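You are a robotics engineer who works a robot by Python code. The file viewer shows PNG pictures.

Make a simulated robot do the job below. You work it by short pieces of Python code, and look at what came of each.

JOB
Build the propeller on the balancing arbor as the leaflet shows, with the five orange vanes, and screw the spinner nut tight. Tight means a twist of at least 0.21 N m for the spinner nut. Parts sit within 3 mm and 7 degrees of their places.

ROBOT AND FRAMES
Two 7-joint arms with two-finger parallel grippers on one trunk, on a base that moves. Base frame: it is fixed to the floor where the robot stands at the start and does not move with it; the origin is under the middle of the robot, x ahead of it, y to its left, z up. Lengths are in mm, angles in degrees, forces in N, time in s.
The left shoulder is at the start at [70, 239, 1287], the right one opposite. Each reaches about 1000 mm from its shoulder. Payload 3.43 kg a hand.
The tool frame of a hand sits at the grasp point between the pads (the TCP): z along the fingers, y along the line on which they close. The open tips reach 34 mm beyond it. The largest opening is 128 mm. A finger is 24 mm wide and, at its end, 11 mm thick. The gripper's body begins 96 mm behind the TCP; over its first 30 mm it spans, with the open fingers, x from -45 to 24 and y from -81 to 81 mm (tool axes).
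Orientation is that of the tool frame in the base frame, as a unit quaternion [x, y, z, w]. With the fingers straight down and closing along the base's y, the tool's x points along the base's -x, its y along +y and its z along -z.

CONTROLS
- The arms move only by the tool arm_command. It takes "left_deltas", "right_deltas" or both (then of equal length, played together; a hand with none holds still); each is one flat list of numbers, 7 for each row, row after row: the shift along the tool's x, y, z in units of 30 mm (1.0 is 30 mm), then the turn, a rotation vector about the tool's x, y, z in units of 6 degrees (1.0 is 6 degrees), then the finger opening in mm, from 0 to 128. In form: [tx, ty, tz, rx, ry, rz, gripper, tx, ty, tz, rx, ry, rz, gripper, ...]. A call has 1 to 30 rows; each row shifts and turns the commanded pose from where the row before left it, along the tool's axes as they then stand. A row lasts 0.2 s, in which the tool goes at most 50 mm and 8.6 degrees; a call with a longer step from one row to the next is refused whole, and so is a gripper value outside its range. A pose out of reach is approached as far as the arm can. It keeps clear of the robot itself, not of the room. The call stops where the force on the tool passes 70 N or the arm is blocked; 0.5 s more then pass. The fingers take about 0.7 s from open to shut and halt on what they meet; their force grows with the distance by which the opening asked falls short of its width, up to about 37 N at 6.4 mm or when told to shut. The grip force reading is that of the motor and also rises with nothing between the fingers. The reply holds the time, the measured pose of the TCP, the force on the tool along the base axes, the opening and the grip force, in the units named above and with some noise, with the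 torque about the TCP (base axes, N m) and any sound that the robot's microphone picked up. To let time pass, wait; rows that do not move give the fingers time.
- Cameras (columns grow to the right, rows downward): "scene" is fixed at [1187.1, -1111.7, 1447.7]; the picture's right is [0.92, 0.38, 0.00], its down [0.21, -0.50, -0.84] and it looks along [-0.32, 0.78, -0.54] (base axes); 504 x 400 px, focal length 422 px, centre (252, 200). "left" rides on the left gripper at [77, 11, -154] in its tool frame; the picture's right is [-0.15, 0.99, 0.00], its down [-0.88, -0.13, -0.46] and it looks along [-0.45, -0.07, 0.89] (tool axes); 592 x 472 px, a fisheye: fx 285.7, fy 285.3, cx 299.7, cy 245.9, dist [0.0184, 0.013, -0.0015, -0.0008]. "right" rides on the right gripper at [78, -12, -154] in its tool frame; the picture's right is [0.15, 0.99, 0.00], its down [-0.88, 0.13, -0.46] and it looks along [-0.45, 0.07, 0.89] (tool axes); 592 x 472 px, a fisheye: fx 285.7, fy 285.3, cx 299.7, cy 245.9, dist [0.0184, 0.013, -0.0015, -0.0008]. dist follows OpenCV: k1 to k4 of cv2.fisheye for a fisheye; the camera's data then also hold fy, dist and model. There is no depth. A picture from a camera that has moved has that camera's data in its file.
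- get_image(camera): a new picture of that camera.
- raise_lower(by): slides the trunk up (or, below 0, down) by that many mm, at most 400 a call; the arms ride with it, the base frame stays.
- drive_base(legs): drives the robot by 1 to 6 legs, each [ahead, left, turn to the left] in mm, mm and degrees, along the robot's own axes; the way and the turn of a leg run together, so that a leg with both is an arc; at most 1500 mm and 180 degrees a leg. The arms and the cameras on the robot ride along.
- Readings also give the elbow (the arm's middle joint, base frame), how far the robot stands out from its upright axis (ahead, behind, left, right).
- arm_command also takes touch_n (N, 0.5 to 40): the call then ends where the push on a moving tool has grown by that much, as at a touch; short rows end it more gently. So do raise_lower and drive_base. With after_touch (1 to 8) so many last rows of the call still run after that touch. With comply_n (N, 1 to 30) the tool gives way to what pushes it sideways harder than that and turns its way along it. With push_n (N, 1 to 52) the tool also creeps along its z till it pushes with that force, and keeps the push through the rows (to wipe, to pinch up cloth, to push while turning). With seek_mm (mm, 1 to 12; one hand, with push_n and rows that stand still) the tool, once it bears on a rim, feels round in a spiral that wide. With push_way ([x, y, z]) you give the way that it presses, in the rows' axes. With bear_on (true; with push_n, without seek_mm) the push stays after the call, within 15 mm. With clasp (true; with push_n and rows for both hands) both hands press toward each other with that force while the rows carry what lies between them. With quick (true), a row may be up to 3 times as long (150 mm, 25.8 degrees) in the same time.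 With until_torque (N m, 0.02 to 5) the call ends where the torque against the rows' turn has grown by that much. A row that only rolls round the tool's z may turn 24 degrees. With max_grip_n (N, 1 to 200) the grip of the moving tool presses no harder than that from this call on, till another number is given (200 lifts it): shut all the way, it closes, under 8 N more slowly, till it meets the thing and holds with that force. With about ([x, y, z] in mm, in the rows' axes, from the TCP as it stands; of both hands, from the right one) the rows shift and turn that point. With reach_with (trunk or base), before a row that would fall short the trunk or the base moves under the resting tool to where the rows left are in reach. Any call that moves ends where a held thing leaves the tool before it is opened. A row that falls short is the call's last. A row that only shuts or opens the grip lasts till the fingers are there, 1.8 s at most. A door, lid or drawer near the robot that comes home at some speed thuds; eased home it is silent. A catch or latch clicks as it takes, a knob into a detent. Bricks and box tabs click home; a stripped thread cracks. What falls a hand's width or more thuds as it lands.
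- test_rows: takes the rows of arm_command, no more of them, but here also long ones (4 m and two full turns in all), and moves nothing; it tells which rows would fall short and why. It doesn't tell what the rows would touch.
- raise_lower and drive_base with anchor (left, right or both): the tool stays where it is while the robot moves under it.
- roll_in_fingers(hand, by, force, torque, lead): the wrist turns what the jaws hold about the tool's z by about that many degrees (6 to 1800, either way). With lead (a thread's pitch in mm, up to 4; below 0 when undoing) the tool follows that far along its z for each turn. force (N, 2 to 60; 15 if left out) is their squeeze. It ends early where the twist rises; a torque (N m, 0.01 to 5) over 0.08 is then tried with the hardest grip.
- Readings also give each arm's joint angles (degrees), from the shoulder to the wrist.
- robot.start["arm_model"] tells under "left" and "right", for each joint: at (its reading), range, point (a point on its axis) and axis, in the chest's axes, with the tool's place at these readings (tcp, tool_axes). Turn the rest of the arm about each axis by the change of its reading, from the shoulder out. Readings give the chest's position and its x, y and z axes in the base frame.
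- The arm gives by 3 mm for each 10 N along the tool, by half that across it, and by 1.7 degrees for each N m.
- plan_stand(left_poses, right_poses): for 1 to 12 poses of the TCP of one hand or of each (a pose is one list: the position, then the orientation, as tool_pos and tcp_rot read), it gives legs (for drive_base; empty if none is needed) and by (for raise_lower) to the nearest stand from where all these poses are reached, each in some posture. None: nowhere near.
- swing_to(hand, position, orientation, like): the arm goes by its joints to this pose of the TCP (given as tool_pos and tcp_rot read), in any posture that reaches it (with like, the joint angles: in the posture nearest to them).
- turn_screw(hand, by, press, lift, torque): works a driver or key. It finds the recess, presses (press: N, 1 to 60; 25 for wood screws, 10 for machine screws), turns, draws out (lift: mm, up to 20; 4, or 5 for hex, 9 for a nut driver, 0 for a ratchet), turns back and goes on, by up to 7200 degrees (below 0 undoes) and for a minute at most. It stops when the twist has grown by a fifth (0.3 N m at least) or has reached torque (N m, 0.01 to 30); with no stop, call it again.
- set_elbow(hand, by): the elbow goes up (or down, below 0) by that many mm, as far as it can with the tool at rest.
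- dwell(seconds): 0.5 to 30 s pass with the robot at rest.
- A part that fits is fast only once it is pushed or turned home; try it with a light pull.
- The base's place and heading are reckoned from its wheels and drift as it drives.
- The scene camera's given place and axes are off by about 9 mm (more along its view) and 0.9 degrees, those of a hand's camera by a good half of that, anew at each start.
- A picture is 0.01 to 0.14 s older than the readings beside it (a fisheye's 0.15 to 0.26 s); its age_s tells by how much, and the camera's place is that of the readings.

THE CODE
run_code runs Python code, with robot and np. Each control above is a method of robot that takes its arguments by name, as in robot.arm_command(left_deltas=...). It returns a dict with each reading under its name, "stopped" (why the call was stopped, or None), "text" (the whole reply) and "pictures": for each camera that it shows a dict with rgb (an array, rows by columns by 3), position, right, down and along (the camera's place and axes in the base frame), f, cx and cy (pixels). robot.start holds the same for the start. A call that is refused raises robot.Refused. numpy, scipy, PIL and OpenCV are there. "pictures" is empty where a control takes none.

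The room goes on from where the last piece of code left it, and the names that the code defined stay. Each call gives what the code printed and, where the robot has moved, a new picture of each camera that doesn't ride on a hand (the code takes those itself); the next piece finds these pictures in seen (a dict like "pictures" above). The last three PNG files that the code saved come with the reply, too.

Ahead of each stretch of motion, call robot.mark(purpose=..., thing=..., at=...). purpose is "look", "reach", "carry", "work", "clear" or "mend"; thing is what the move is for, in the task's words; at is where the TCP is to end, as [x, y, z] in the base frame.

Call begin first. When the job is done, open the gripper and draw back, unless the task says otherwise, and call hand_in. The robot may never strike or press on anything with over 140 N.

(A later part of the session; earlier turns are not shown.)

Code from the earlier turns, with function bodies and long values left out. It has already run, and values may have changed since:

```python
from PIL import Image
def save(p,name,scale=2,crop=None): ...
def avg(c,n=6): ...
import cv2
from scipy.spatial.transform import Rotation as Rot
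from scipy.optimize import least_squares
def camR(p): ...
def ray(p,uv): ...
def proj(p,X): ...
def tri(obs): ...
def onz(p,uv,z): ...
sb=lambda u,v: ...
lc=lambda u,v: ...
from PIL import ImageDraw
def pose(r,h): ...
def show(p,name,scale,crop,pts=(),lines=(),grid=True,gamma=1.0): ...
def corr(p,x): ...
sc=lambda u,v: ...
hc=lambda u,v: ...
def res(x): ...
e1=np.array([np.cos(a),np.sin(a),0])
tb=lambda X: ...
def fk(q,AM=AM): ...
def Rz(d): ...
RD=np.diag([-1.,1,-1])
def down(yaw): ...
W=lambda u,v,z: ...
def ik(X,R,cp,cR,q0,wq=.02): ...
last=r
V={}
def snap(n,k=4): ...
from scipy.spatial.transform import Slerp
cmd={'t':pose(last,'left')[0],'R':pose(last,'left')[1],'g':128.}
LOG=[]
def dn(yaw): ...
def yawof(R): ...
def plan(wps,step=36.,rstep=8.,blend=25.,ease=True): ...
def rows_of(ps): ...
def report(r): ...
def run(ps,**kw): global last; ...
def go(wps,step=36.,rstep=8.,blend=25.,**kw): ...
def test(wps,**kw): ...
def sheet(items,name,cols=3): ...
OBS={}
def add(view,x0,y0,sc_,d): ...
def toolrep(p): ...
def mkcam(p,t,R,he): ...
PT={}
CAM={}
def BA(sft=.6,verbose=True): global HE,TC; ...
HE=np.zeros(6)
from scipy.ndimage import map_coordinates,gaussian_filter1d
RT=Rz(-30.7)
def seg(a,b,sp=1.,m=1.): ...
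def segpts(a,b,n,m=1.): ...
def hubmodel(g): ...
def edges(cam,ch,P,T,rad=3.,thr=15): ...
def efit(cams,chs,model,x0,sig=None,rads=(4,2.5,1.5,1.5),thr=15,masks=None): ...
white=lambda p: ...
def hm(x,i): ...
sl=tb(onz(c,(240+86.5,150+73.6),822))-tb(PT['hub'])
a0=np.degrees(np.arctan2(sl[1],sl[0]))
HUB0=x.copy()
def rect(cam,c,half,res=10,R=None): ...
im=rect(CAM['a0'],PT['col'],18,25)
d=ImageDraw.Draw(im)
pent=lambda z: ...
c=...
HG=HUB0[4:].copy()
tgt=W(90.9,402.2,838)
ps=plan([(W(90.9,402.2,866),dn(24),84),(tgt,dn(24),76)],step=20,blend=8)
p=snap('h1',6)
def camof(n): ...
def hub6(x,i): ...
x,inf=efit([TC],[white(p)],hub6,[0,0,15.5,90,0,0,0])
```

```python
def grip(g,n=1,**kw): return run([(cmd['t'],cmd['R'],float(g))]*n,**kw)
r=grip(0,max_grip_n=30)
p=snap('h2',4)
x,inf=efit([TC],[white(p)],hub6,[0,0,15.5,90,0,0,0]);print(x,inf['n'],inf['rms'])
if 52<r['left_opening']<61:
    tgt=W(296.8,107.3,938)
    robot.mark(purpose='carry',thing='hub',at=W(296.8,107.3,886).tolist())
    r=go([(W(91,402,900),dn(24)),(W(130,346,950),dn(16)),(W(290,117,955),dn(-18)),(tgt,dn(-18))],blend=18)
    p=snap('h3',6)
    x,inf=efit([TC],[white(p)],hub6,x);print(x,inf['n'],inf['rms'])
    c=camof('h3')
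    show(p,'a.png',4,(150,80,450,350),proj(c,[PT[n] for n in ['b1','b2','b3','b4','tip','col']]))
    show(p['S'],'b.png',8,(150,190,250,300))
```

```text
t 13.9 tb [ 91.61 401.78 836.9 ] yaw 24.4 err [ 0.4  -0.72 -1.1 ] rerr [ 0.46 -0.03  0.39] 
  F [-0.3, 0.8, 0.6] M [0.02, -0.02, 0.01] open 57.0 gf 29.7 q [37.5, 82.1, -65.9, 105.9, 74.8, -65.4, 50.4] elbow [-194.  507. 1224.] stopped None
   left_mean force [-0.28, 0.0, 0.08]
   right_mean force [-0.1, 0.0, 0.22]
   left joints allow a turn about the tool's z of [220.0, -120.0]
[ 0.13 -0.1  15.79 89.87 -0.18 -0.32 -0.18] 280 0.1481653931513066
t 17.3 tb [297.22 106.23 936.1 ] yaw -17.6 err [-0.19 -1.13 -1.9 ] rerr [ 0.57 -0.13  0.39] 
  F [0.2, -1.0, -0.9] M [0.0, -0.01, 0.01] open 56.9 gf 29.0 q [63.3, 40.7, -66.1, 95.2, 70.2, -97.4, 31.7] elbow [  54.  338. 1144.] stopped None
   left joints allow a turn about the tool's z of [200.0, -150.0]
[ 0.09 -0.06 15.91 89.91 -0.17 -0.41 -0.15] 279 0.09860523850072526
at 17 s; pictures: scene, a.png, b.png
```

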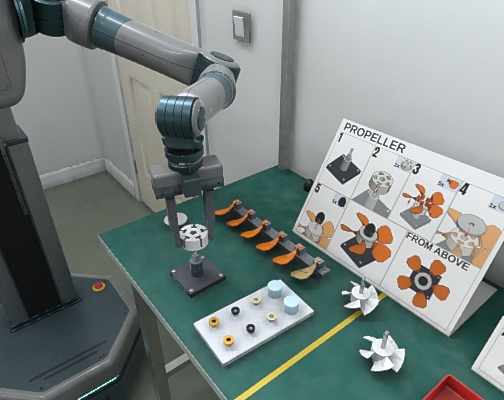

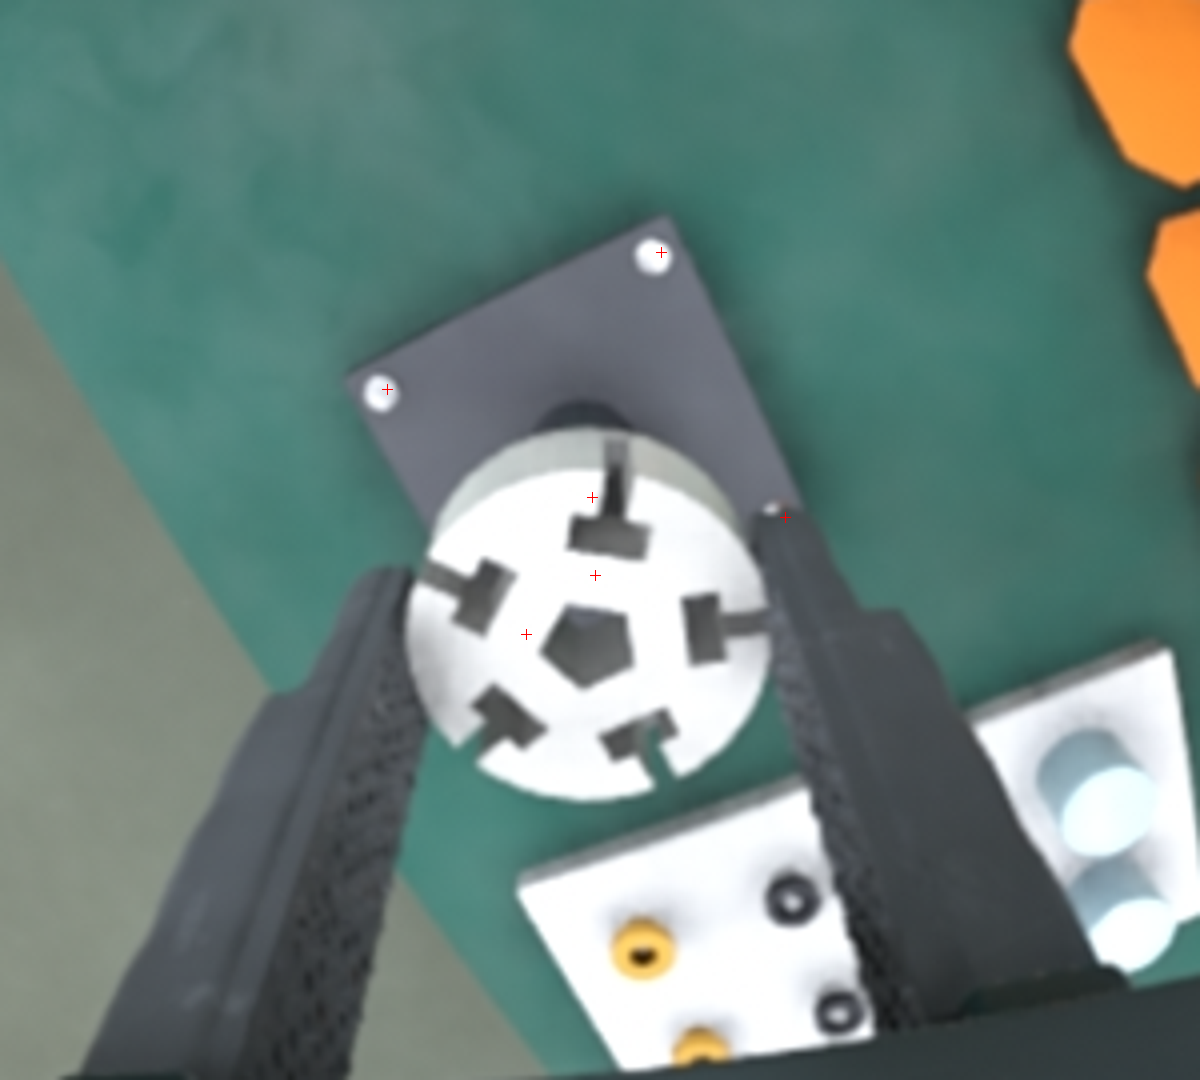

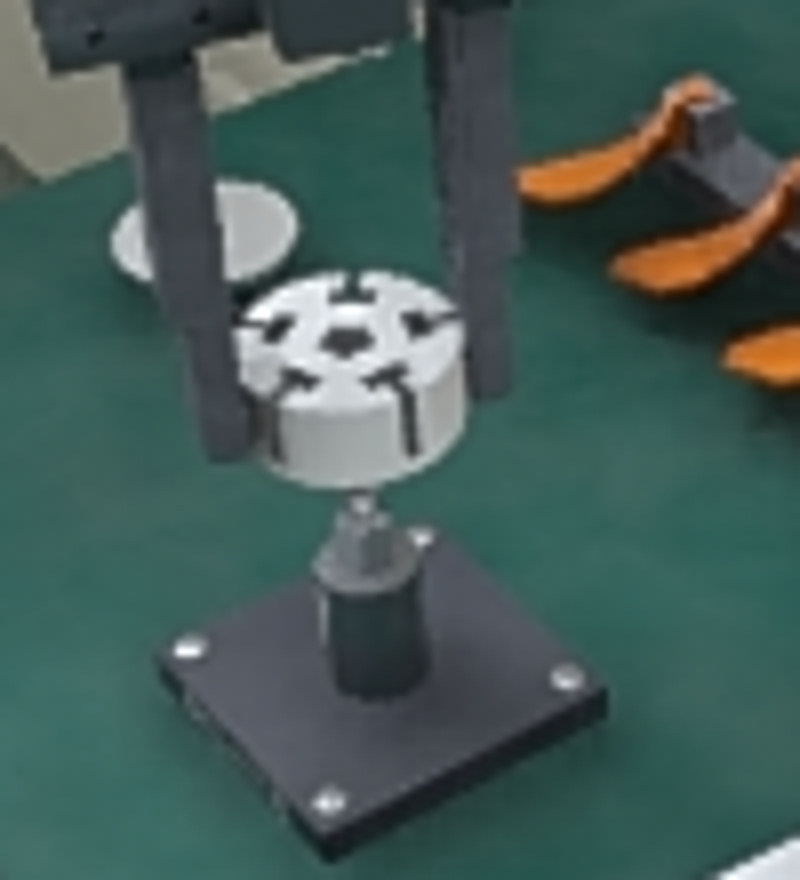

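```python
def blob(p,uv,r=7):
    ch=white(p);uv=np.array(uv,float)
    for it in range(4):
        x0,y0=int(uv[0])-r-1,int(uv[1])-r-1
        a=ch[y0:y0+2*r+3,x0:x0+2*r+3];yy,xx=np.mgrid[:a.shape[0],:a.shape[1]];xx=xx+x0+.5;yy=yy+y0+.5
        m=np.hypot(xx-uv[0],yy-uv[1])<r;lo=np.percentile(a[m],35);hi=a[m].max()
        w=np.clip((a-lo-.15*(hi-lo))/(.4*(hi-lo)),0,1)*m;uv=np.array([(w*xx).sum(),(w*yy).sum()])/w.sum()
    return uv
orange=lambda p:p['rgb'][...,0].astype(float)-p['rgb'][...,2].astype(float)
red=lambda p:p['rgb'][...,0].astype(float)
def corner(cam,ch,A,B,C):
    ls=[]
    for a,b in ((A,B),(B,C)):
        P,T=segpts(a,b,10,2.5);e,n,ok=edges(cam,ch,P,T,3.5,20)
        ok&=(e[:,0]>3)&(e[:,0]<589)&(e[:,1]>3)
        if ok.sum()<8: return None
        e=e[ok];m=e.mean(0);u,s_,vt=np.linalg.svd(e-m)
        if s_[1]/np.sqrt(len(e))>.25: return None
        ls.append((vt[1],vt[1]@m))
    return np.linalg.solve([l[0] for l in ls],[l[1] for l in ls])
def autovane(view,cam,ks):
    order=['l1','l2','l3','l4','u4','u3','u2','u1'];out={}
    for k in ks:
        Q=[PT['v2_'+o]+e1*59.85*(k-2) for o in order]
        for j in (2,3,4,5):
            uv=corner(cam,red(cam),Q[j-1],Q[j],Q[j+1])
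            if uv is not None: out['v%d_%s'%(k,order[j])]=uv
    add(view,0,0,1,out);return out
c=camof('h3')
add('h3',0,0,1,{n:blob(p,proj(c,PT[n])[0]) for n in ['b1','b2']})
print(OBS['b1']['h3'],OBS['b2']['h3'],autovane('h3',c,[1,2,3,4,5]).keys())
for v in ['a0','v0','h0']: print(v,list(autovane(v,CAM[v],[1,2,3,4,5])))
BA()
c=CAM['h3'];x,inf=efit([TC],[white(p)],hub6,x);print(x)
Rh=c['RR']@RD@Rot.from_rotvec(np.radians([x[4],x[5],0])).as_matrix()@Rz(x[3])
hp=c['tt']+c['RR']@x[:3]
print('hub top',tb(hp),'bottom',tb(hp-24*Rh[:,2]),'rot',np.degrees(Rot.from_matrix(RT.T@Rh@Rz(-72)).as_rotvec()),'tip',tb(PT['tip']),'col',tb(PT['col']))
print('tool',tb(c['tt']),RT.T@np.degrees(Rot.from_matrix(c['RR']@dn(-18).T).as_rotvec()))
print('scene',(proj(CAM['S'],hp)-[150,190])*8)
```

```text
[245.1  178.39] [313.41 144.13] dict_keys(['v2_l3', 'v2_l4', 'v2_u4', 'v2_u3', 'v3_l3', 'v3_l4', 'v3_u4', 'v3_u3', 'v4_l3', 'v4_l4', 'v4_u4', 'v4_u3', 'v5_l3', 'v5_l4', 'v5_u4'])
a0 ['v1_l3', 'v1_l4', 'v1_u4', 'v1_u3', 'v2_l3', 'v2_l4', 'v2_u4', 'v2_u3', 'v3_l3', 'v3_l4', 'v3_u4', 'v3_u3', 'v4_l3', 'v4_l4', 'v4_u4', 'v4_u3', 'v5_l3']
v0 ['v1_l3', 'v1_l4', 'v1_u4', 'v1_u3', 'v2_l3', 'v2_l4', 'v2_u4', 'v2_u3', 'v3_l3', 'v3_l4', 'v3_u4', 'v4_l4', 'v4_u4']
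h0 ['v1_l3', 'v1_l4', 'v1_u4', 'v2_u4', 'v3_u4']
HE [0.83 1.35 5.04 0.45 0.05 0.48] sd [0.96 0.63 0.77 0.25 0.18 0.09] S [  4.23  14.04 -12.46  -0.24   1.07   1.38]
L0 [  7.98 -10.99   0.75  -0.03  -0.03  -0.45] rms 0.25 rb [ 0.03 -0.5 ]
a0 [-0.41 -0.26 -0.14 -0.1   0.03  0.06] rms 0.18 v1_u4 [-0.29 -0.87]
d0 [ 0.02 -0.22 -0.   -0.01 -0.06 -0.01] rms 0.17 v4_l4 [ 0.02 -0.5 ]
h0 [-0.49 -0.65 -0.07 -0.08  0.   -0.05] rms 0.16 rk2 [0.03 0.5 ]
h3 [ 0.27  0.74  0.41  0.11 -0.05 -0.02] rms 0.13 v2_u3 [-0.4  -0.16]
v0 [ 0.54  0.53 -0.29  0.08  0.06 -0.02] rms 0.18 v2_u3 [0.38 0.67]
S  rms 0.18 b2 [-0.43 -0.2 ]
FT [-0.4  -0.97 -0.17  1.11 -0.1  -0.71  1.01  1.2 ]
[ 0.08  0.05 15.85 89.78 -0.33 -0.07 -0.15]
hub top [296.55 106.87 920.04] bottom [296.47 106.99 896.04] rot [0.29 0.2  0.14] tip [296.56 106.76 891.42] col [296.16 106.49 846.65]
tool [296.66 106.63 935.89] [0.63 0.17 0.36]
scene [[345.59 341.96]]
at 17 s; pictures: none, as the robot has not moved
```

```python
cmd['t'],cmd['R']=c['tt'].copy(),c['RR'].copy()
Rp=Rot.from_rotvec(np.radians(RT@[.2,0,0])).as_matrix()@dn(-17.85)
r=go([(W(296.45,106.5,905),Rp)],step=8,touch_n=6)
p=snap('h4',6)
x,inf=efit([TC],[white(p)],hub6,x);print(x,inf['n'],inf['rms'])
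c=camof('h4')
add('h4',0,0,1,{n:blob(p,proj(c,PT[n])[0]) for n in ['b1','b2']});autovane('h4',c,[1,2,3,4,5])
BA(verbose=False);c=CAM['h4'];print(HE)
x,inf=efit([TC],[white(p)],hub6,x);hp=c['tt']+c['RR']@x[:3]
Rh=c['RR']@RD@Rot.from_rotvec(np.radians([x[4],x[5],0])).as_matrix()@Rz(x[3])
print('hub top',tb(hp),'bottom',tb(hp-24*Rh[:,2]),'rot',np.degrees(Rot.from_matrix(RT.T@Rh@Rz(-72)).as_rotvec()),'tip',tb(PT['tip']),'col',tb(PT['col']))
show(p,'a.png',10,(240,180,360,290),proj(c,[PT['tip'],hp+[0,0,PT['tip'][2]-hp[2]]]))
```

```text
t 19.4 tb [297.21 105.06 904.1 ] yaw -18.1 err [-0.08 -1.62 -0.9 ] rerr [-0.08  0.31 -0.22] 
  F [0.1, -0.2, 0.7] M [0.03, 0.0, 0.0] open 56.9 gf 29.1 q [61.5, 40.7, -67.9, 93.6, 69.1, -93.6, 30.3] elbow [  50.  340. 1132.] stopped None
   left joints allow a turn about the tool's z of [200.0, -150.0]
[ 0.08  0.05 15.87 89.77 -0.36 -0.07 -0.15] 279 0.0846113127795273
[ 0.52  1.66  4.8   0.56 -0.04  0.48]
hub top [296.84 105.95 888.17] bottom [296.71 105.77 864.17] rot [-0.44  0.31 -0.35] tip [296.36 106.43 891.73] col [295.85 106.1  846.97]
at 19 s; pictures: scene, a.png
```

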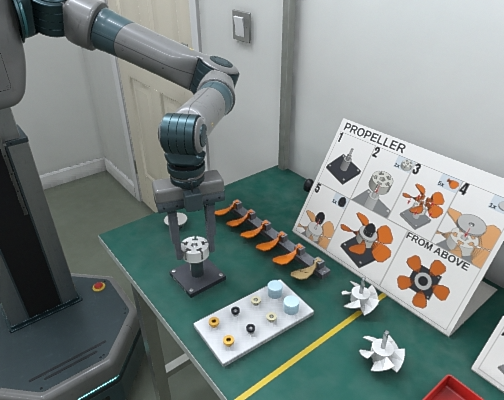

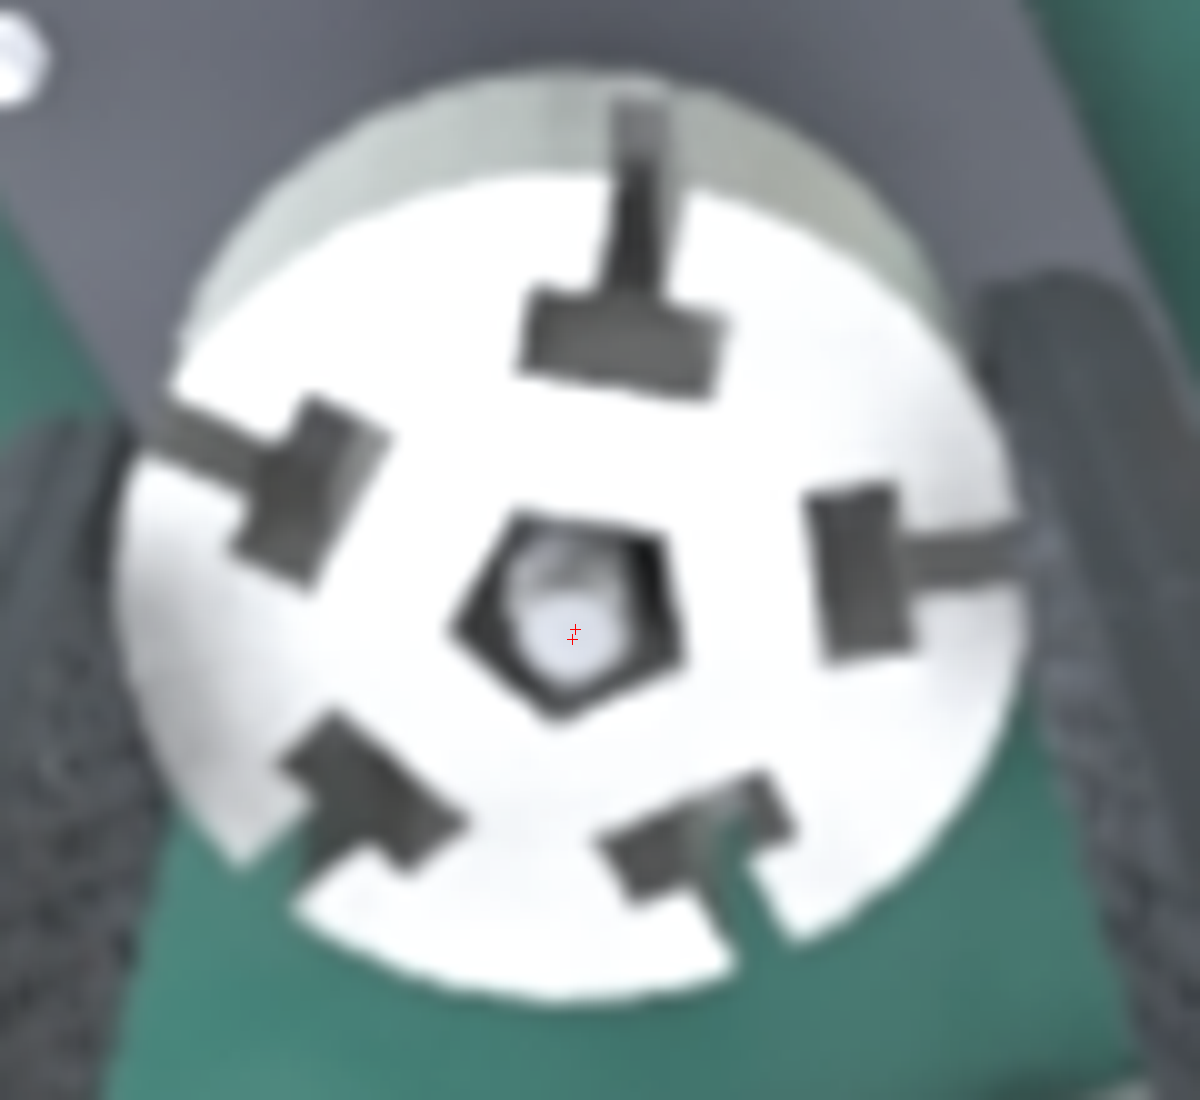

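```python
r=go([(cmd['t']+RT@[-.3,.15,-1],None),(cmd['t']+RT@[-.3,.15,-20.5],None)],step=2.5,blend=0,touch_n=7)
print(r['text'])
p=snap('h5',4)
x,inf=efit([TC],[white(p)],hub6,x);print(x,inf['n'],inf['rms'])
sheet([(p,6,(240,180,360,300)),(p['S'],7,(150,200,250,300))],'a.png')
```

```text
t 21.7 tb [297.82 106.59 887.4 ] yaw -18.1 err [ 1.41 -0.91  2.9 ] rerr [-0.23  0.25 -0.22] 
  F [-0.8, 0.1, 5.7] M [0.07, 0.0, -0.03] open 56.9 gf 28.8 q [60.2, 40.4, -68.2, 92.4, 67.9, -92.0, 29.7] elbow [  46.  338. 1124.] stopped None
   left joints allow a turn about the tool's z of [200.0, -160.0]
t: 21.7
left_tool_pos: [835.4, -529.9, 887.4]
left_tcp_rot: [0.413, 0.911, -0.001, -0.001]
left_force: [-0.8, 0.1, 5.7]
left_moment: [0.07, 0.0, -0.03]
left_opening: 56.9
left_grasp_force: 28.8
left_joint angles: [60.2, 40.4, -68.2, 92.4, 67.9, -92.0, 29.7]
left_elbow: [737.1, -202.5, 1123.5]
right_tool_pos: [326.4, -1009.6, 1090.7]
right_tcp_rot: [0.268, 0.963, 0.002, -0.001]
right_force: [1.1, 0.1, -0.6]
right_moment: [-0.03, 0.01, -0.02]
right_opening: 127.9
right_grasp_force: 0.1
right_joint angles: [-26.4, 123.2, 14.0, 127.1, 106.1, -60.3, 44.5]
right_elbow: [25.4, -1043.2, 1487.7]
left joints allow a turn about the tool's z of: [200.0, -160.0]
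trunk travel left (down, up): [-767.0, 173.0]
robot x, y, heading: [155.4, -427.7, -31.1]
stands out: [685.0, 299.0, 577.0, 684.0]
chest position: [159.9, -434.3, 1287.0]
chest axes: [[0.8558, -0.5172, -0.0028], [0.5172, 0.8558, 0.0009], [0.002, -0.0022, 1.0]]
[ 0.09  0.11 15.81 89.72 -0.44  0.1  -0.18] 276 0.16680125279526287
at 22 s; pictures: scene, a.png
```

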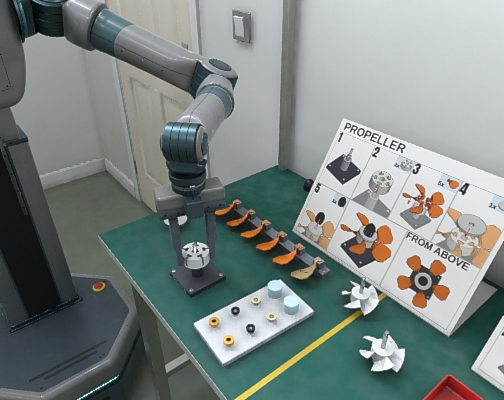

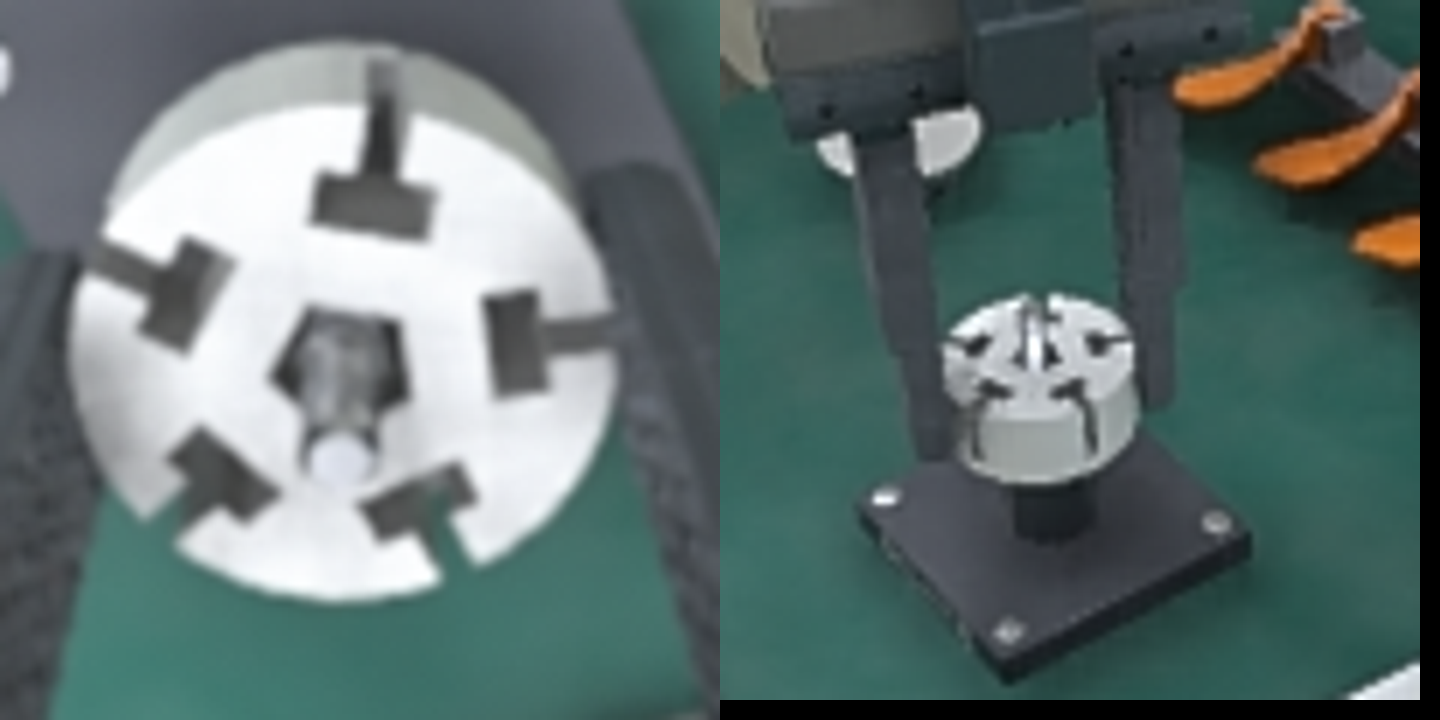

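```python
from scipy.spatial import ConvexHull
def box(x0,x1,y0,y1,z0,z1): return np.array([[a,b,c] for a in (x0,x1) for b in (y0,y1) for c in (z0,z1)],float)
def vparts(g,depth):
    hx,hy,nw,nx,zc,th=g[:6];st=np.reshape(g[6:18],(4,3));S=[]
    for xs,yy,zz in st:
        n=np.array([0,-zz,yy])/np.hypot(yy,zz)*th/2
        S.append(np.array([np.array([xs,s*yy,zc+s*zz])+k*n for s in (-1,1) for k in (-1,1)]))
    S0_=np.array([[nx,a,b] for a in (-nw,nw) for b in (0,2*zc)])
    return [box(-hx,hx,-hy,hy,-depth,0),box(hx,nx,-nw,nw,-depth,0),np.vstack([S0_,S[0]])]+[np.vstack([S[i],S[i+1]]) for i in range(3)]
def silh(cam,parts,skip=(2,),sp=1.5,margin=2.2):
    uv=[proj(cam,P) for P in parts];H=[ConvexHull(u,qhull_options='QJ') for u in uv];off=np.cumsum([0]+[len(P) for P in parts]);I=[];J=[];F=[]
    for k,(u,h) in enumerate(zip(uv,H)):
        if k in skip: continue
        vs=h.vertices[::-1]
        for a,b in zip(vs,np.roll(vs,-1)):
            L=np.linalg.norm(u[b]-u[a])
            if L<2*margin: continue
            fr=np.linspace(margin/L,1-margin/L,max(2,int(L/(sp if k>1 else .8))))
            d=(u[b]-u[a])/L;n=np.array([-d[1],d[0]]);ok=np.ones(len(fr),bool)
            for o in (.3,2.):
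                q=u[a]+fr[:,None]*(u[b]-u[a])+o*n
                for m,h2 in enumerate(H):
                    if m!=k: ok&=(q@h2.equations[:,:2].T+h2.equations[:,2]).max(1)>(0 if o<1 else 1.5)
            I+=[off[k]+a]*ok.sum();J+=[off[k]+b]*ok.sum();F+=list(fr[ok])
    return np.array(I),np.array(J),np.array(F)[:,None]
def sfit(cams,chs,model,x0,sig=None,rads=(4,2.5,1.5,1.5),thr=18,masks=None,skip=(2,)):
    """model(x,i)->parts,bias"""
    x=np.array(x0,float);x0=x.copy()
    for rad in rads:
        E=[]
        for i,(c,ch) in enumerate(zip(cams,chs)):
            parts,b=model(x,i);I,J,F=silh(c,parts,skip);A=np.vstack(parts);P=A[I]*(1-F)+A[J]*F;T=A[J]-A[I];T/=np.linalg.norm(T,axis=1)[:,None]
            e,n,ok=edges(c,ch,P,T,rad,thr)
            if masks is not None and masks[i] is not None: ok&=masks[i](e,n)
            E.append((e[ok],n[ok],I[ok],J[ok],F[ok]))
        def f(x):
            out=[]
            for i,c in enumerate(cams):
                parts,b=model(x,i);A=np.vstack(parts);e,n,I,J,F=E[i];out.append((((proj(c,A[I]*(1-F)+A[J]*F)-e)*n).sum(1)+b)/.2)
            if sig is not None: out.append((x-x0)/np.array(sig))
            return np.concatenate(out)
        s=least_squares(f,x,loss='cauchy',f_scale=1.5 if rad<2 else 4,max_nfev=25);x=s.x
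    nn=sum(len(e[0]) for e in E)
    return x,dict(n=int(nn),rms=float(np.median(np.abs(s.fun[:nn]))*1.48*.2),sd=np.sqrt(np.diag(np.linalg.pinv(s.jac.T@s.jac))),E=E)
pairs=[('a0',1),('a0',2),('a0',3),('a0',4),('v0',1),('v0',2),('v0',3),('h0',1),('h3',2),('h3',3),('h3',4),('h4',2),('h4',3),('h4',4)]
g0=[2.7,5.7,1.7,13.3,-11,2, 22.9,13.3,10.5, 41,22.3,11.5, 59,24,10, 69.7,13.6,5.5]
def vm(x,i):
    k=pairs[i][1];q=x[19+4*(k-1):23+4*(k-1)];R=RT@Rz(-90+q[3])@Rot.from_rotvec(np.radians([x[35],x[36],0])).as_matrix()
    return [W(*q[:3])+P@R.T for P in vparts(x[:18],2.)],x[18]
x0=np.r_[g0,0,np.concatenate([[*tb(PT['r%d'%k]),0] for k in range(1,5)]),0,0]
import time;t0=time.time()
xv,inf=sfit([CAM[v] for v,k in pairs],[orange(V[v]) for v,k in pairs],vm,x0,sig=[2]*35+[.3,1],rads=(3,1.5))
print(time.time()-t0,xv[:6],xv[6:18].reshape(4,3),xv[18],xv[19:35].reshape(4,4),xv[35:],inf['n'],inf['rms'],inf['sd'])
VG=xv[:18].copy()
def wire(cam,parts):
    out=[]
    for P in parts:
        u=proj(cam,P);h=ConvexHull(u,qhull_options='QJ').vertices;out.append((u[np.r_[h,h[0]]],1))
    return out
show(CAM['v0'],'a.png',9,(275,120,395,255),(),wire(CAM['v0'],vm(xv,4)[0])+wire(CAM['v0'],vm(xv,5)[0]))
show(CAM['S'],'b.png',12,(205,190,300,260),(),wire(CAM['S'],vm(xv,1)[0])+wire(CAM['S'],vm(xv,3)[0]))
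```

```text
3.959022283554077 [  2.78   6.05   2.2   13.29 -10.29   1.16] [[23.88 13.44 11.33]
 [41.47 22.33 12.2 ]
 [59.94 24.45 10.24]
 [70.25 14.2   5.41]] -0.04645486158955572 [[147.53 326.4  832.07  -0.6 ]
 [207.25 325.86 832.    -0.53]
 [267.14 325.53 831.62  -0.69]
 [327.01 325.25 831.09  -0.81]] [-0.01  1.24] 1444 0.1417999822412322 [0.1  0.07 0.07 2.   0.15 0.16 1.99 0.99 0.24 0.19 0.1  0.17 0.08 0.09 0.14 0.08 0.06 0.09 0.07 0.04 0.06 0.06 0.07 0.03 0.06 0.06 0.06 0.04 0.07
 0.08 0.07 0.09 0.12 0.18 0.09 0.25 0.15]
at 22 s; pictures: a.png, b.png
```

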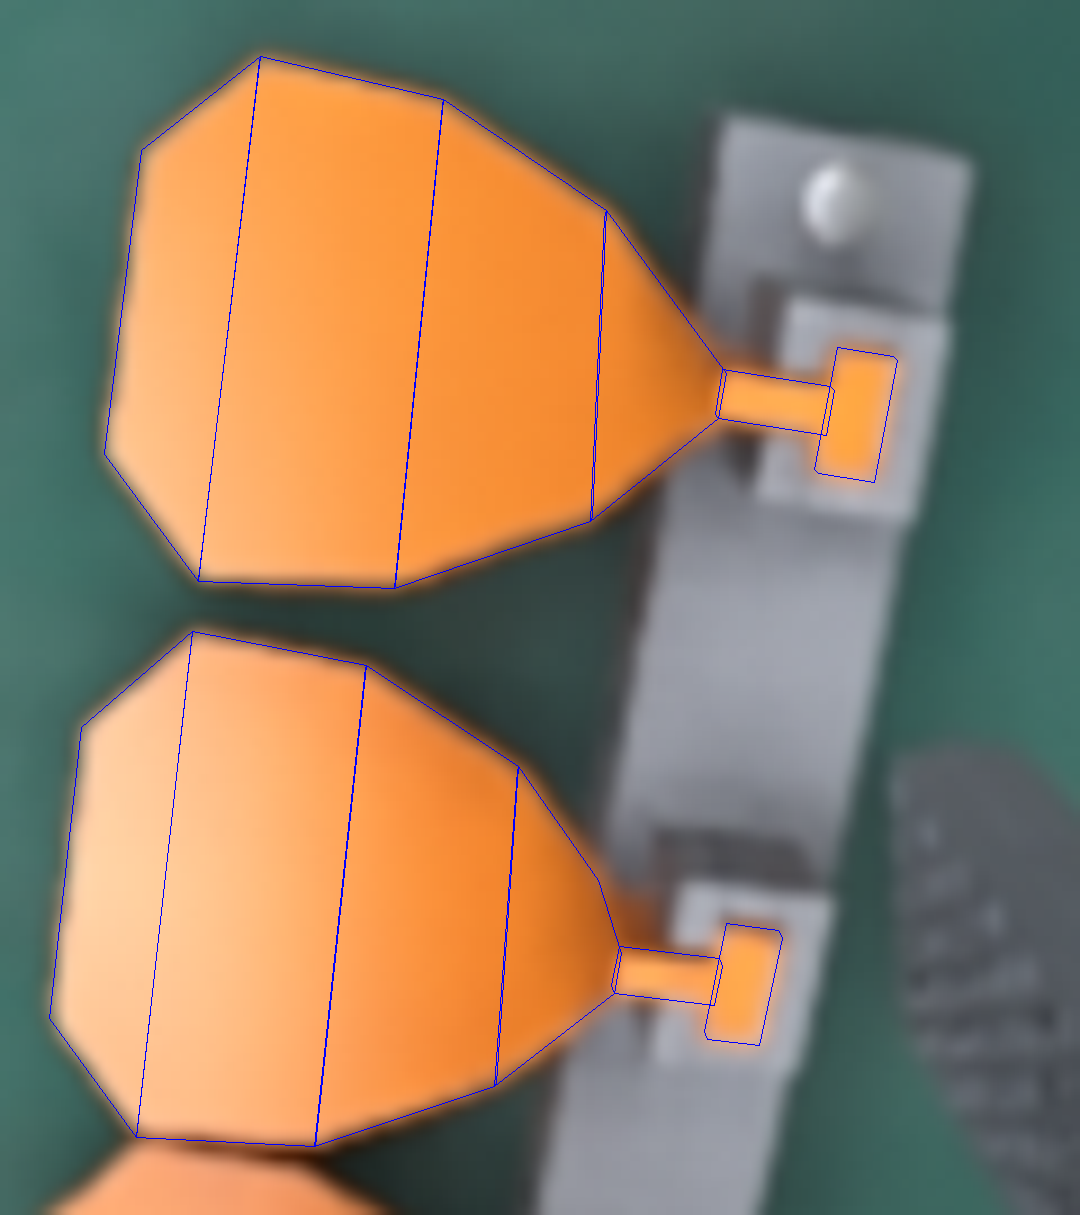

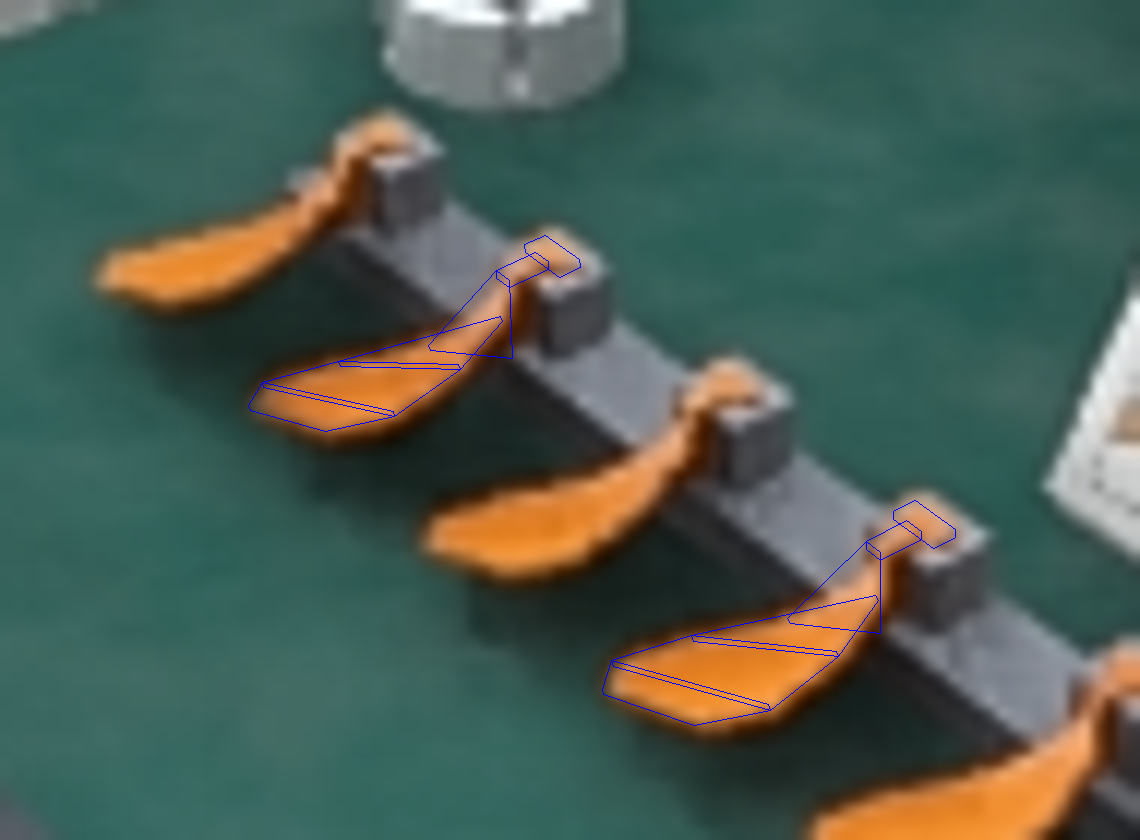

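```python
tau,psi=np.radians(16),np.radians(4)
yp=np.array([0,np.cos(tau),np.sin(tau)]);zt=-np.array([0,-np.sin(tau),np.cos(tau)]);xt=-np.array([1,0,0])*np.cos(psi)-yp*np.sin(psi)
GR=np.array([xt,np.cross(zt,xt),zt]).T;Gt=np.array([59.9,0,-10.3])+7.5*xt-25*zt
Ry=lambda d:Rot.from_euler('y',d,degrees=True).as_matrix()
Rx_=lambda d:Rot.from_euler('x',d,degrees=True).as_matrix()
def rackpose(k): return W(147.5+59.85*(k-1),326.3-.37*(k-1),831.8),RT@Rz(-90.5)@Ry(1.2)
def grasp(k):
    t,R=rackpose(k);return t+R@Gt,R@GR
HUBW=W(296.2,106.3,871)
def slotpose(phi):
    R=RT@Rz(phi);return HUBW+R@[18.45,0,0],R
cp=np.array(last['chest position']);cR=np.array(last['chest axes']).T
qn=np.array(last['left_joint angles'])
for k in (1,5):
    t,R=grasp(k);q,e,pts=ik(t,R,cp,cR,qn*[1,1,1,1,1,1,0]);print('rack',k,tb(t),q.round(0),round(e,1),tb(pts[3]).round(0))
for phi in (-216,-144,-72,0,72,144):
  for dz in (0,45):
    t,R=slotpose(phi);q0=qn.copy();q0[6]=np.clip(phi+52,-170,170);q,e,pts=ik(t+R@Gt+[0,0,dz],R@GR,cp,cR,q0);print(phi,dz,q.round(0),round(e,1),tb(pts[3]).round(0))
```

```text
rack 1 [139.65 273.68 844.29] [ 44.  74. -74. 121.  50. -63. -32.] 0.0 [-155.  489. 1188.]
rack 5 [379.05 272.2  844.29] [ 55.  48. -64.  76.  60. -70. -60.] 0.0 [  -1.  380. 1120.]
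-216 0 [  66.   51.  -81.   92.   90.  -80. -172.] 5.8 [   8.  397. 1173.]
-216 45 [  64.   51.  -70.   94.   90.  -89. -172.] 0.7 [   3.  399. 1167.]
-144 0 [ 51.  49. -65. 111.  64. -77. -84.] 0.0 [ -17.  386. 1107.]
-144 45 [ 55.  50. -64. 113.  68. -81. -82.] 0.0 [  -9.  390. 1126.]
-72 0 [ 61.  35. -75. 100.  51. -89.  -6.] 0.0 [  64.  300. 1114.]
-72 45 [ 64.  35. -73. 102.  54. -93.  -6.] 0.0 [  72.  304. 1135.]
0 0 [ 67.  27. -76.  72.  58. -98.  48.] 0.0 [ 105.  246. 1141.]
0 45 [  70.   28.  -75.   75.   60. -102.   48.] 0.0 [ 110.  253. 1162.]
72 0 [  65.   33.  -69.   66.   72. -103.  106.] 0.0 [  81.  293. 1140.]
72 45 [  68.   35.  -69.   69.   74. -107.  108.] 0.0 [  84.  301. 1160.]
144 0 [  35.   32.  -21.   90.   59. -115.  172.] 12.3 [ -27.  300. 1001.]
144 45 [  39.   35.  -23.   91.   66. -115.  172.] 28.3 [ -16.  321. 1029.]
at 22 s; pictures: none, as the robot has not moved
```

```python
cmd['t']=cmd['t']+RT@[.4,-.5,0]
robot.mark(purpose='clear',thing='hub',at=W(296,106,945).tolist())
r=grip(74)
p=snap('h6',4)
x,inf=efit([TC],[white(p)],hub6,x);print(x,inf['n'],inf['rms'])
cmd['t'],cmd['R']=toolrep(p)
t,R=grasp(1)
robot.mark(purpose='reach',thing='orange vane',at=t.tolist())
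r=go([(W(296,106,950),None,74),(W(215,190,945),Slerp([0,1],Rot.from_matrix([cmd['R'],R]))(.5).as_matrix(),66),(t-60*R[:,2],R,60),(t-28*R[:,2],R,60)],blend=18)
p=snap('g1a',6)
def rel(x,t0,R0): return t0+R0@x[:3],R0@Rot.from_rotvec(np.radians(x[3:6])).as_matrix()
def fingermask(op):
    H=[ConvexHull(proj(TC,np.vstack([box(-12.5,12.5,s*op/2,s*(op/2+11),-90,34.5),box(-13,13,s*op/2,s*(op/2+19),-90,-8)]))) for s in (-1,1)]
    return lambda e,n:np.all([(e@h.equations[:,:2].T+h.equations[:,2]).max(1)>3.5 for h in H],0)
def fitvane(p,t0,R0,depth,sig=(5,5,5,3,3,3,.15),rads=(6,3,1.5,1.5)):
    def m(x,i):
        t,R=rel(x,t0,R0);return [t+P@R.T for P in vparts(VG,depth)],x[6]
    x,inf=sfit([TC],[orange(p)],m,np.zeros(7),sig=sig,rads=rads,masks=[fingermask(p['open'])])
    inf['parts']=m(x,0)[0];inf['x']=x
    return *rel(x,t0,R0),inf
tt,RR=toolrep(p);tv,Rv=rackpose(1)
t1,R1,inf=fitvane(p,RR.T@(tv-tt),RR.T@Rv,2);print(inf['x'],inf['sd'],inf['n'],inf['rms'])
show(p,'a.png',6,(190,80,420,290),(),wire(TC,inf['parts']));save(p,'left.png',2)
```

```text
t 23.1 tb [296.91 106.16 887.  ] yaw -18.1 err [ 0.32 -0.17  2.5 ] rerr [-0.29  0.41 -0.22] 
  F [-0.2, -0.7, -0.2] M [0.0, 0.01, 0.01] open 74.2 gf 0.0 q [60.3, 40.4, -68.2, 92.4, 68.0, -92.2, 29.6] elbow [  46.  338. 1124.] stopped None
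   left_mean force [0.29, -0.25, -0.26]
   right_mean force [0.07, -0.16, -0.08]
   left joints allow a turn about the tool's z of [200.0, -160.0]
[-0.05 -0.71 15.75 90.04  0.22  0.08 -0.16] 276 0.09275765063574014
t 26.2 tb [130.7  274.85 866.3 ] yaw -86.7 err [-0.2   2.06 -4.9 ] rerr [-0.22 -0.12 -0.09] 
  F [0.5, -0.9, -0.2] M [0.0, 0.02, 0.0] open 59.4 gf 0.1 q [46.3, 77.6, -75.0, 124.8, 51.6, -63.5, -31.2] elbow [-165.  496. 1208.] stopped None
   left joints allow a turn about the tool's z of [140.0, -210.0]
[-0.26  0.88 -5.15  1.23  0.79 -0.21  0.11] [0.1  0.16 0.58 0.18 0.23 0.08 0.05] 183 0.13499667845746496
at 26 s; pictures: scene, a.png, left.png
```

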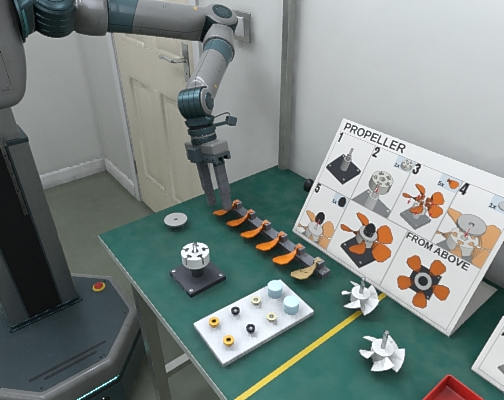

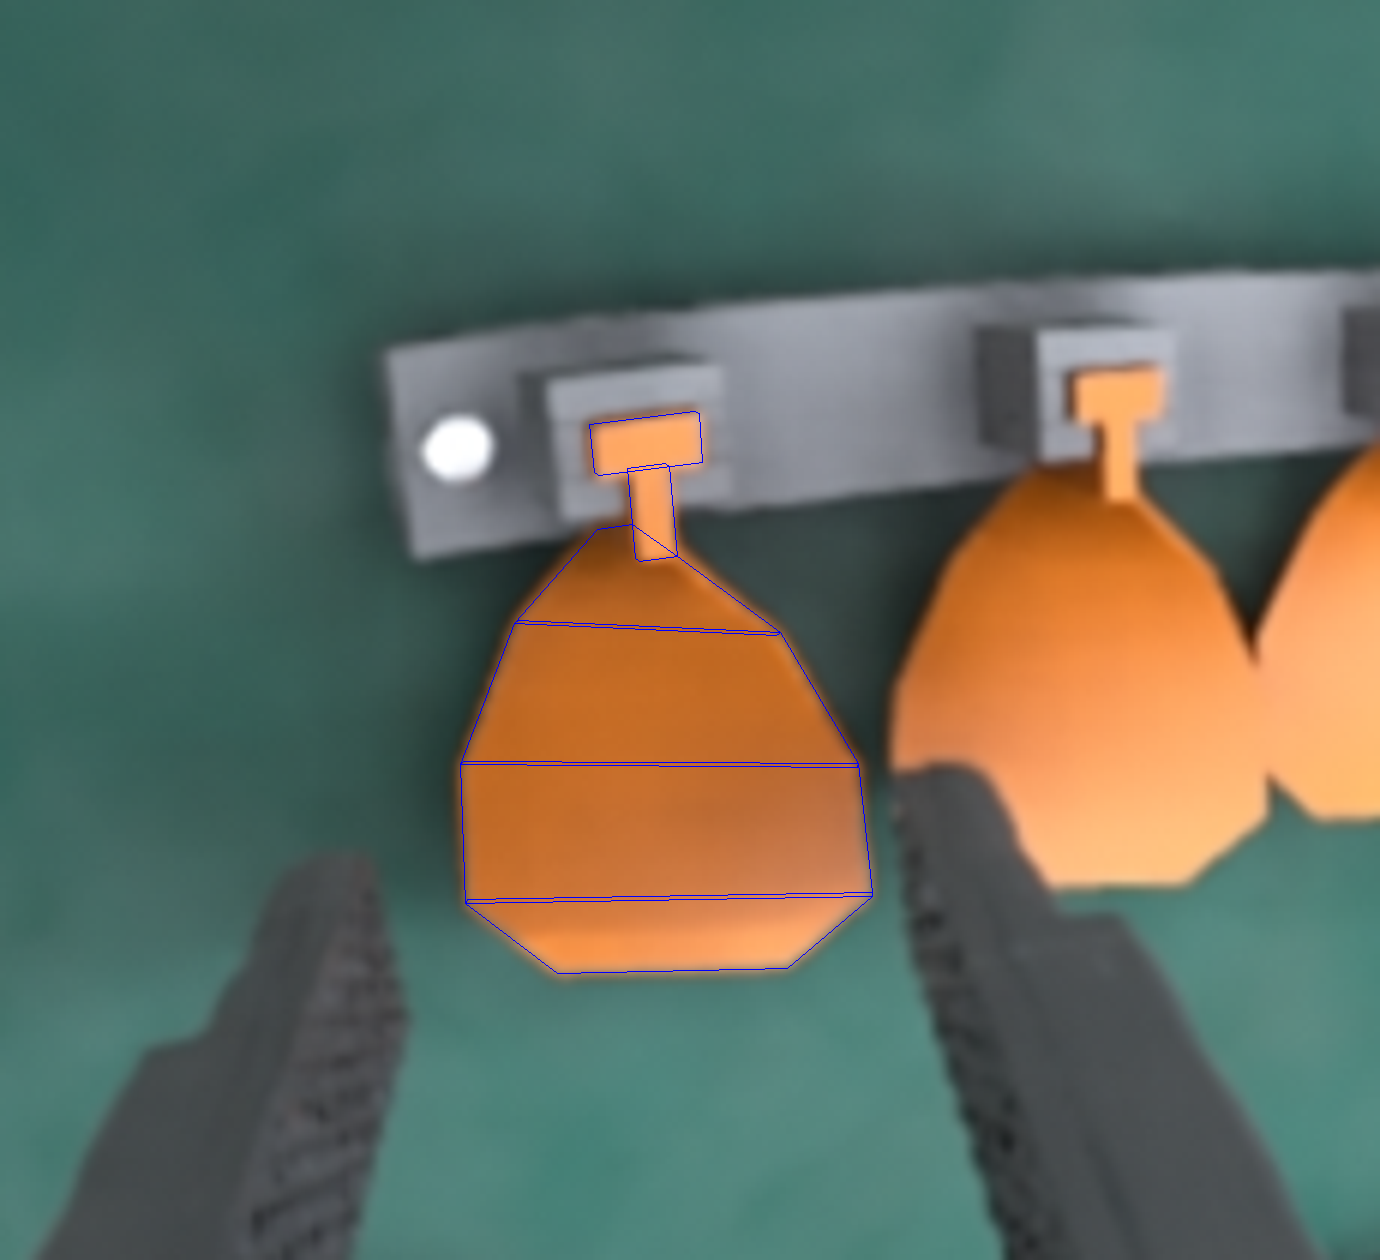

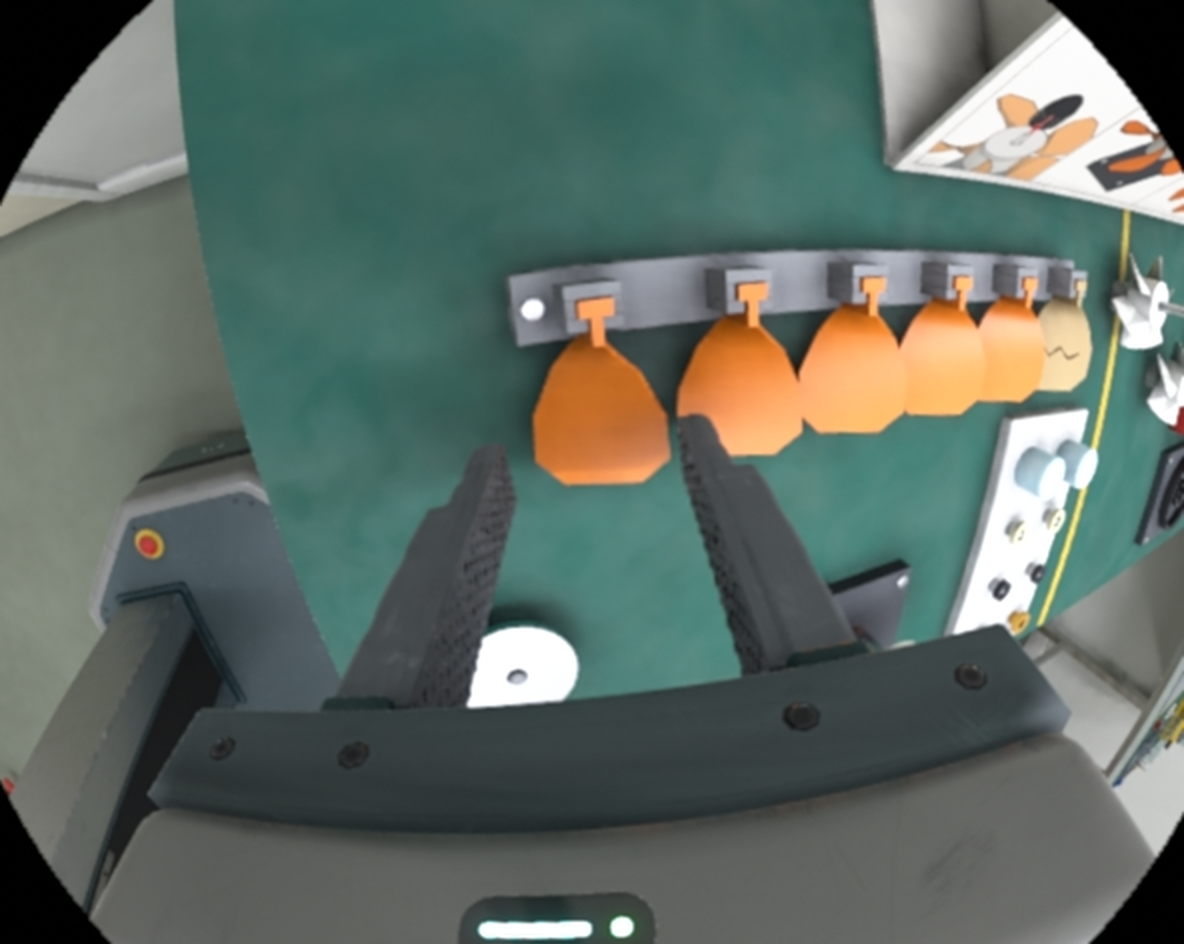

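```python
c=camof('g1a')
add('g1a',190,80,6,dict(rk1=(414,562),rk2=(385,351),k1a=(560,522),k1b=(547,380),k1c=(721,364),r1=(647,443),r2=(1118,396),v1_n=(657,559),v2_n=(1121,501)))
add('g1a',0,0,1,dict(rb=blob(p,(266.3,154.7),9),b3=blob(p,(451,290.5),4),wash=(258.7,338.4)))
def rootc(cam,k):
    # centre of the head's top face from its luminance edges
    ch=cam['rgb'].astype(float)@[.6,.4,0]
    def m(x,i):
        Q=[(-x[2],-x[3],0),(x[2],-x[3],0),(x[2],-2.6,0),(x[2],2.6,0),(x[2],x[3],0),(-x[2],x[3],0)]
        pt=[segpts(Q[a],Q[b],n,1.2) for a,b,n in ((0,1,4),(1,2,3),(3,4,3),(4,5,4),(5,0,8))]
        t,R=rackpose(k);return t+(np.vstack([a for a,b in pt])+[x[0],x[1],0])@R.T,np.vstack([b for a,b in pt])@R.T,0
    x,inf=efit([cam],[ch],m,[0,0,2.6,5.8],sig=[3,3,.5,.5],rads=(3,1.5,1.5),thr=8)
    t,R=rackpose(k);return proj(cam,t+R@[x[0],x[1],0])[0],x
BA(verbose=False)
for v,ks in (('a0',[1,2,3,4,5]),('v0',[1,2,3,4]),('g1a',[1,2,3,4,5]),('h3',[3,4,5]),('h4',[3,4,5])):
    for k in ks:
        uv,x_=rootc(CAM[v],k);print(v,k,uv,x_);add(v,0,0,1,{'r%d'%k:uv})
BA()
for n in ['r1','r2','r3','r4','r5','rb','k1a','k1b','rk1','b1','b2','b3','b4','tip','col','wash']:print(n,tb(PT[n]))
```

```text
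a0 1 [497.04  32.98] [-1.3  -1.1   4.69  7.65]
a0 2 [501.06  89.6 ] [-1.37  0.46  4.43  5.77]
a0 3 [500.97 144.74] [-1.63  1.    4.42  6.31]
a0 4 [497.02 196.71] [-1.58  1.94  4.75  7.45]
a0 5 [490.81 242.16] [-1.78  1.63  4.7   7.12]
v0 1 [370.25 166.5 ] [-0.01  0.55  3.08  5.98]
v0 2 [357.55 230.14] [0.06 0.54 3.18 6.17]
v0 3 [345.61 284.04] [-0.06  0.88  2.99  6.44]
v0 4 [335.19 326.72] [-0.12  0.53  3.13  6.21]
g1a 1 [298.34 154.4 ] [0.   0.38 2.97 6.09]
g1a 2 [376.89 146.26] [-0.    0.2   3.02  6.28]
g1a 3 [437.55 142.93] [0.02 0.2  3.09 6.47]
g1a 4 [482.47 141.99] [-0.09  0.23  2.92  6.72]
g1a 5 [515.78 142.3 ] [-0.1   0.2   3.02  6.68]
h3 3 [489.07  84.71] [-1.41  0.16  4.68  5.82]
h3 4 [503.8  142.89] [-1.53  1.74  4.85  7.42]
h3 5 [512.58 193.54] [-1.97  1.31  4.64  7.1 ]
h4 3 [511.82  81.31] [-1.14  0.47  4.62  5.99]
h4 4 [526.22 145.71] [-1.09  1.52  4.66  7.4 ]
h4 5 [533.17 200.92] [-0.93  0.65  4.57  7.06]
HE [1.39 1.56 5.3  0.25 0.04 0.49] sd [0.51 0.42 0.7  0.11 0.1  0.09] S [  2.32  10.67 -14.24  -0.41   1.17   1.16]
L0 [  7.26 -10.56   0.6   -0.05  -0.02  -0.43] rms 0.24 rb [ 0.11 -0.52]
a0 [-0.23 -0.34 -0.31 -0.15  0.16  0.05] rms 0.24 v1_u4 [-0.29 -0.94]
d0 [-0.43 -0.36  0.18  0.05 -0.1   0.01] rms 0.29 r4 [0.3  0.79]
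g1a [-0.39 -0.02  4.34 -0.03 -0.04  0.01] rms 0.19 k1a [0.62 0.13]
h0 [-0.52 -0.71 -0.33 -0.09 -0.   -0.05] rms 0.21 r1 [-0.57  0.39]
h3 [ 0.43  0.71  0.24  0.05  0.06 -0.06] rms 0.17 v2_l4 [ 0.33 -0.34]
h4 [ 0.75  0.66 -0.77 -0.01 -0.17  0.02] rms 0.14 b1 [ 0.32 -0.19]
v0 [ 0.4   0.2  -0.41  0.08  0.04 -0.02] rms 0.21 v2_u3 [0.39 0.69]
S  rms 0.19 b2 [-0.44 -0.16]
FT [-0.47 -0.99 -0.25  1.05 -0.2  -0.72  0.96  1.14]
r1 [147.69 326.33 832.13]
r2 [207.76 325.86 832.41]
r3 [267.55 325.52 832.67]
r4 [328.06 325.27 832.32]
r5 [387.28 325.03 832.39]
rb [129.93 326.24 811.47]
k1a [137.99 318.49 828.65]
k1b [137.97 334.7  828.52]
rk1 [122.92 313.6  810.32]
b1 [259.23  69.05 810.67]
b2 [259.54 143.   810.69]
b3 [333.6  142.82 810.58]
b4 [333.18  68.75 810.41]
tip [296.62 106.57 891.63]
col [296.37 106.27 846.83]
wash [ 97.09 166.6  815.99]
at 26 s; pictures: none, as the robot has not moved
```

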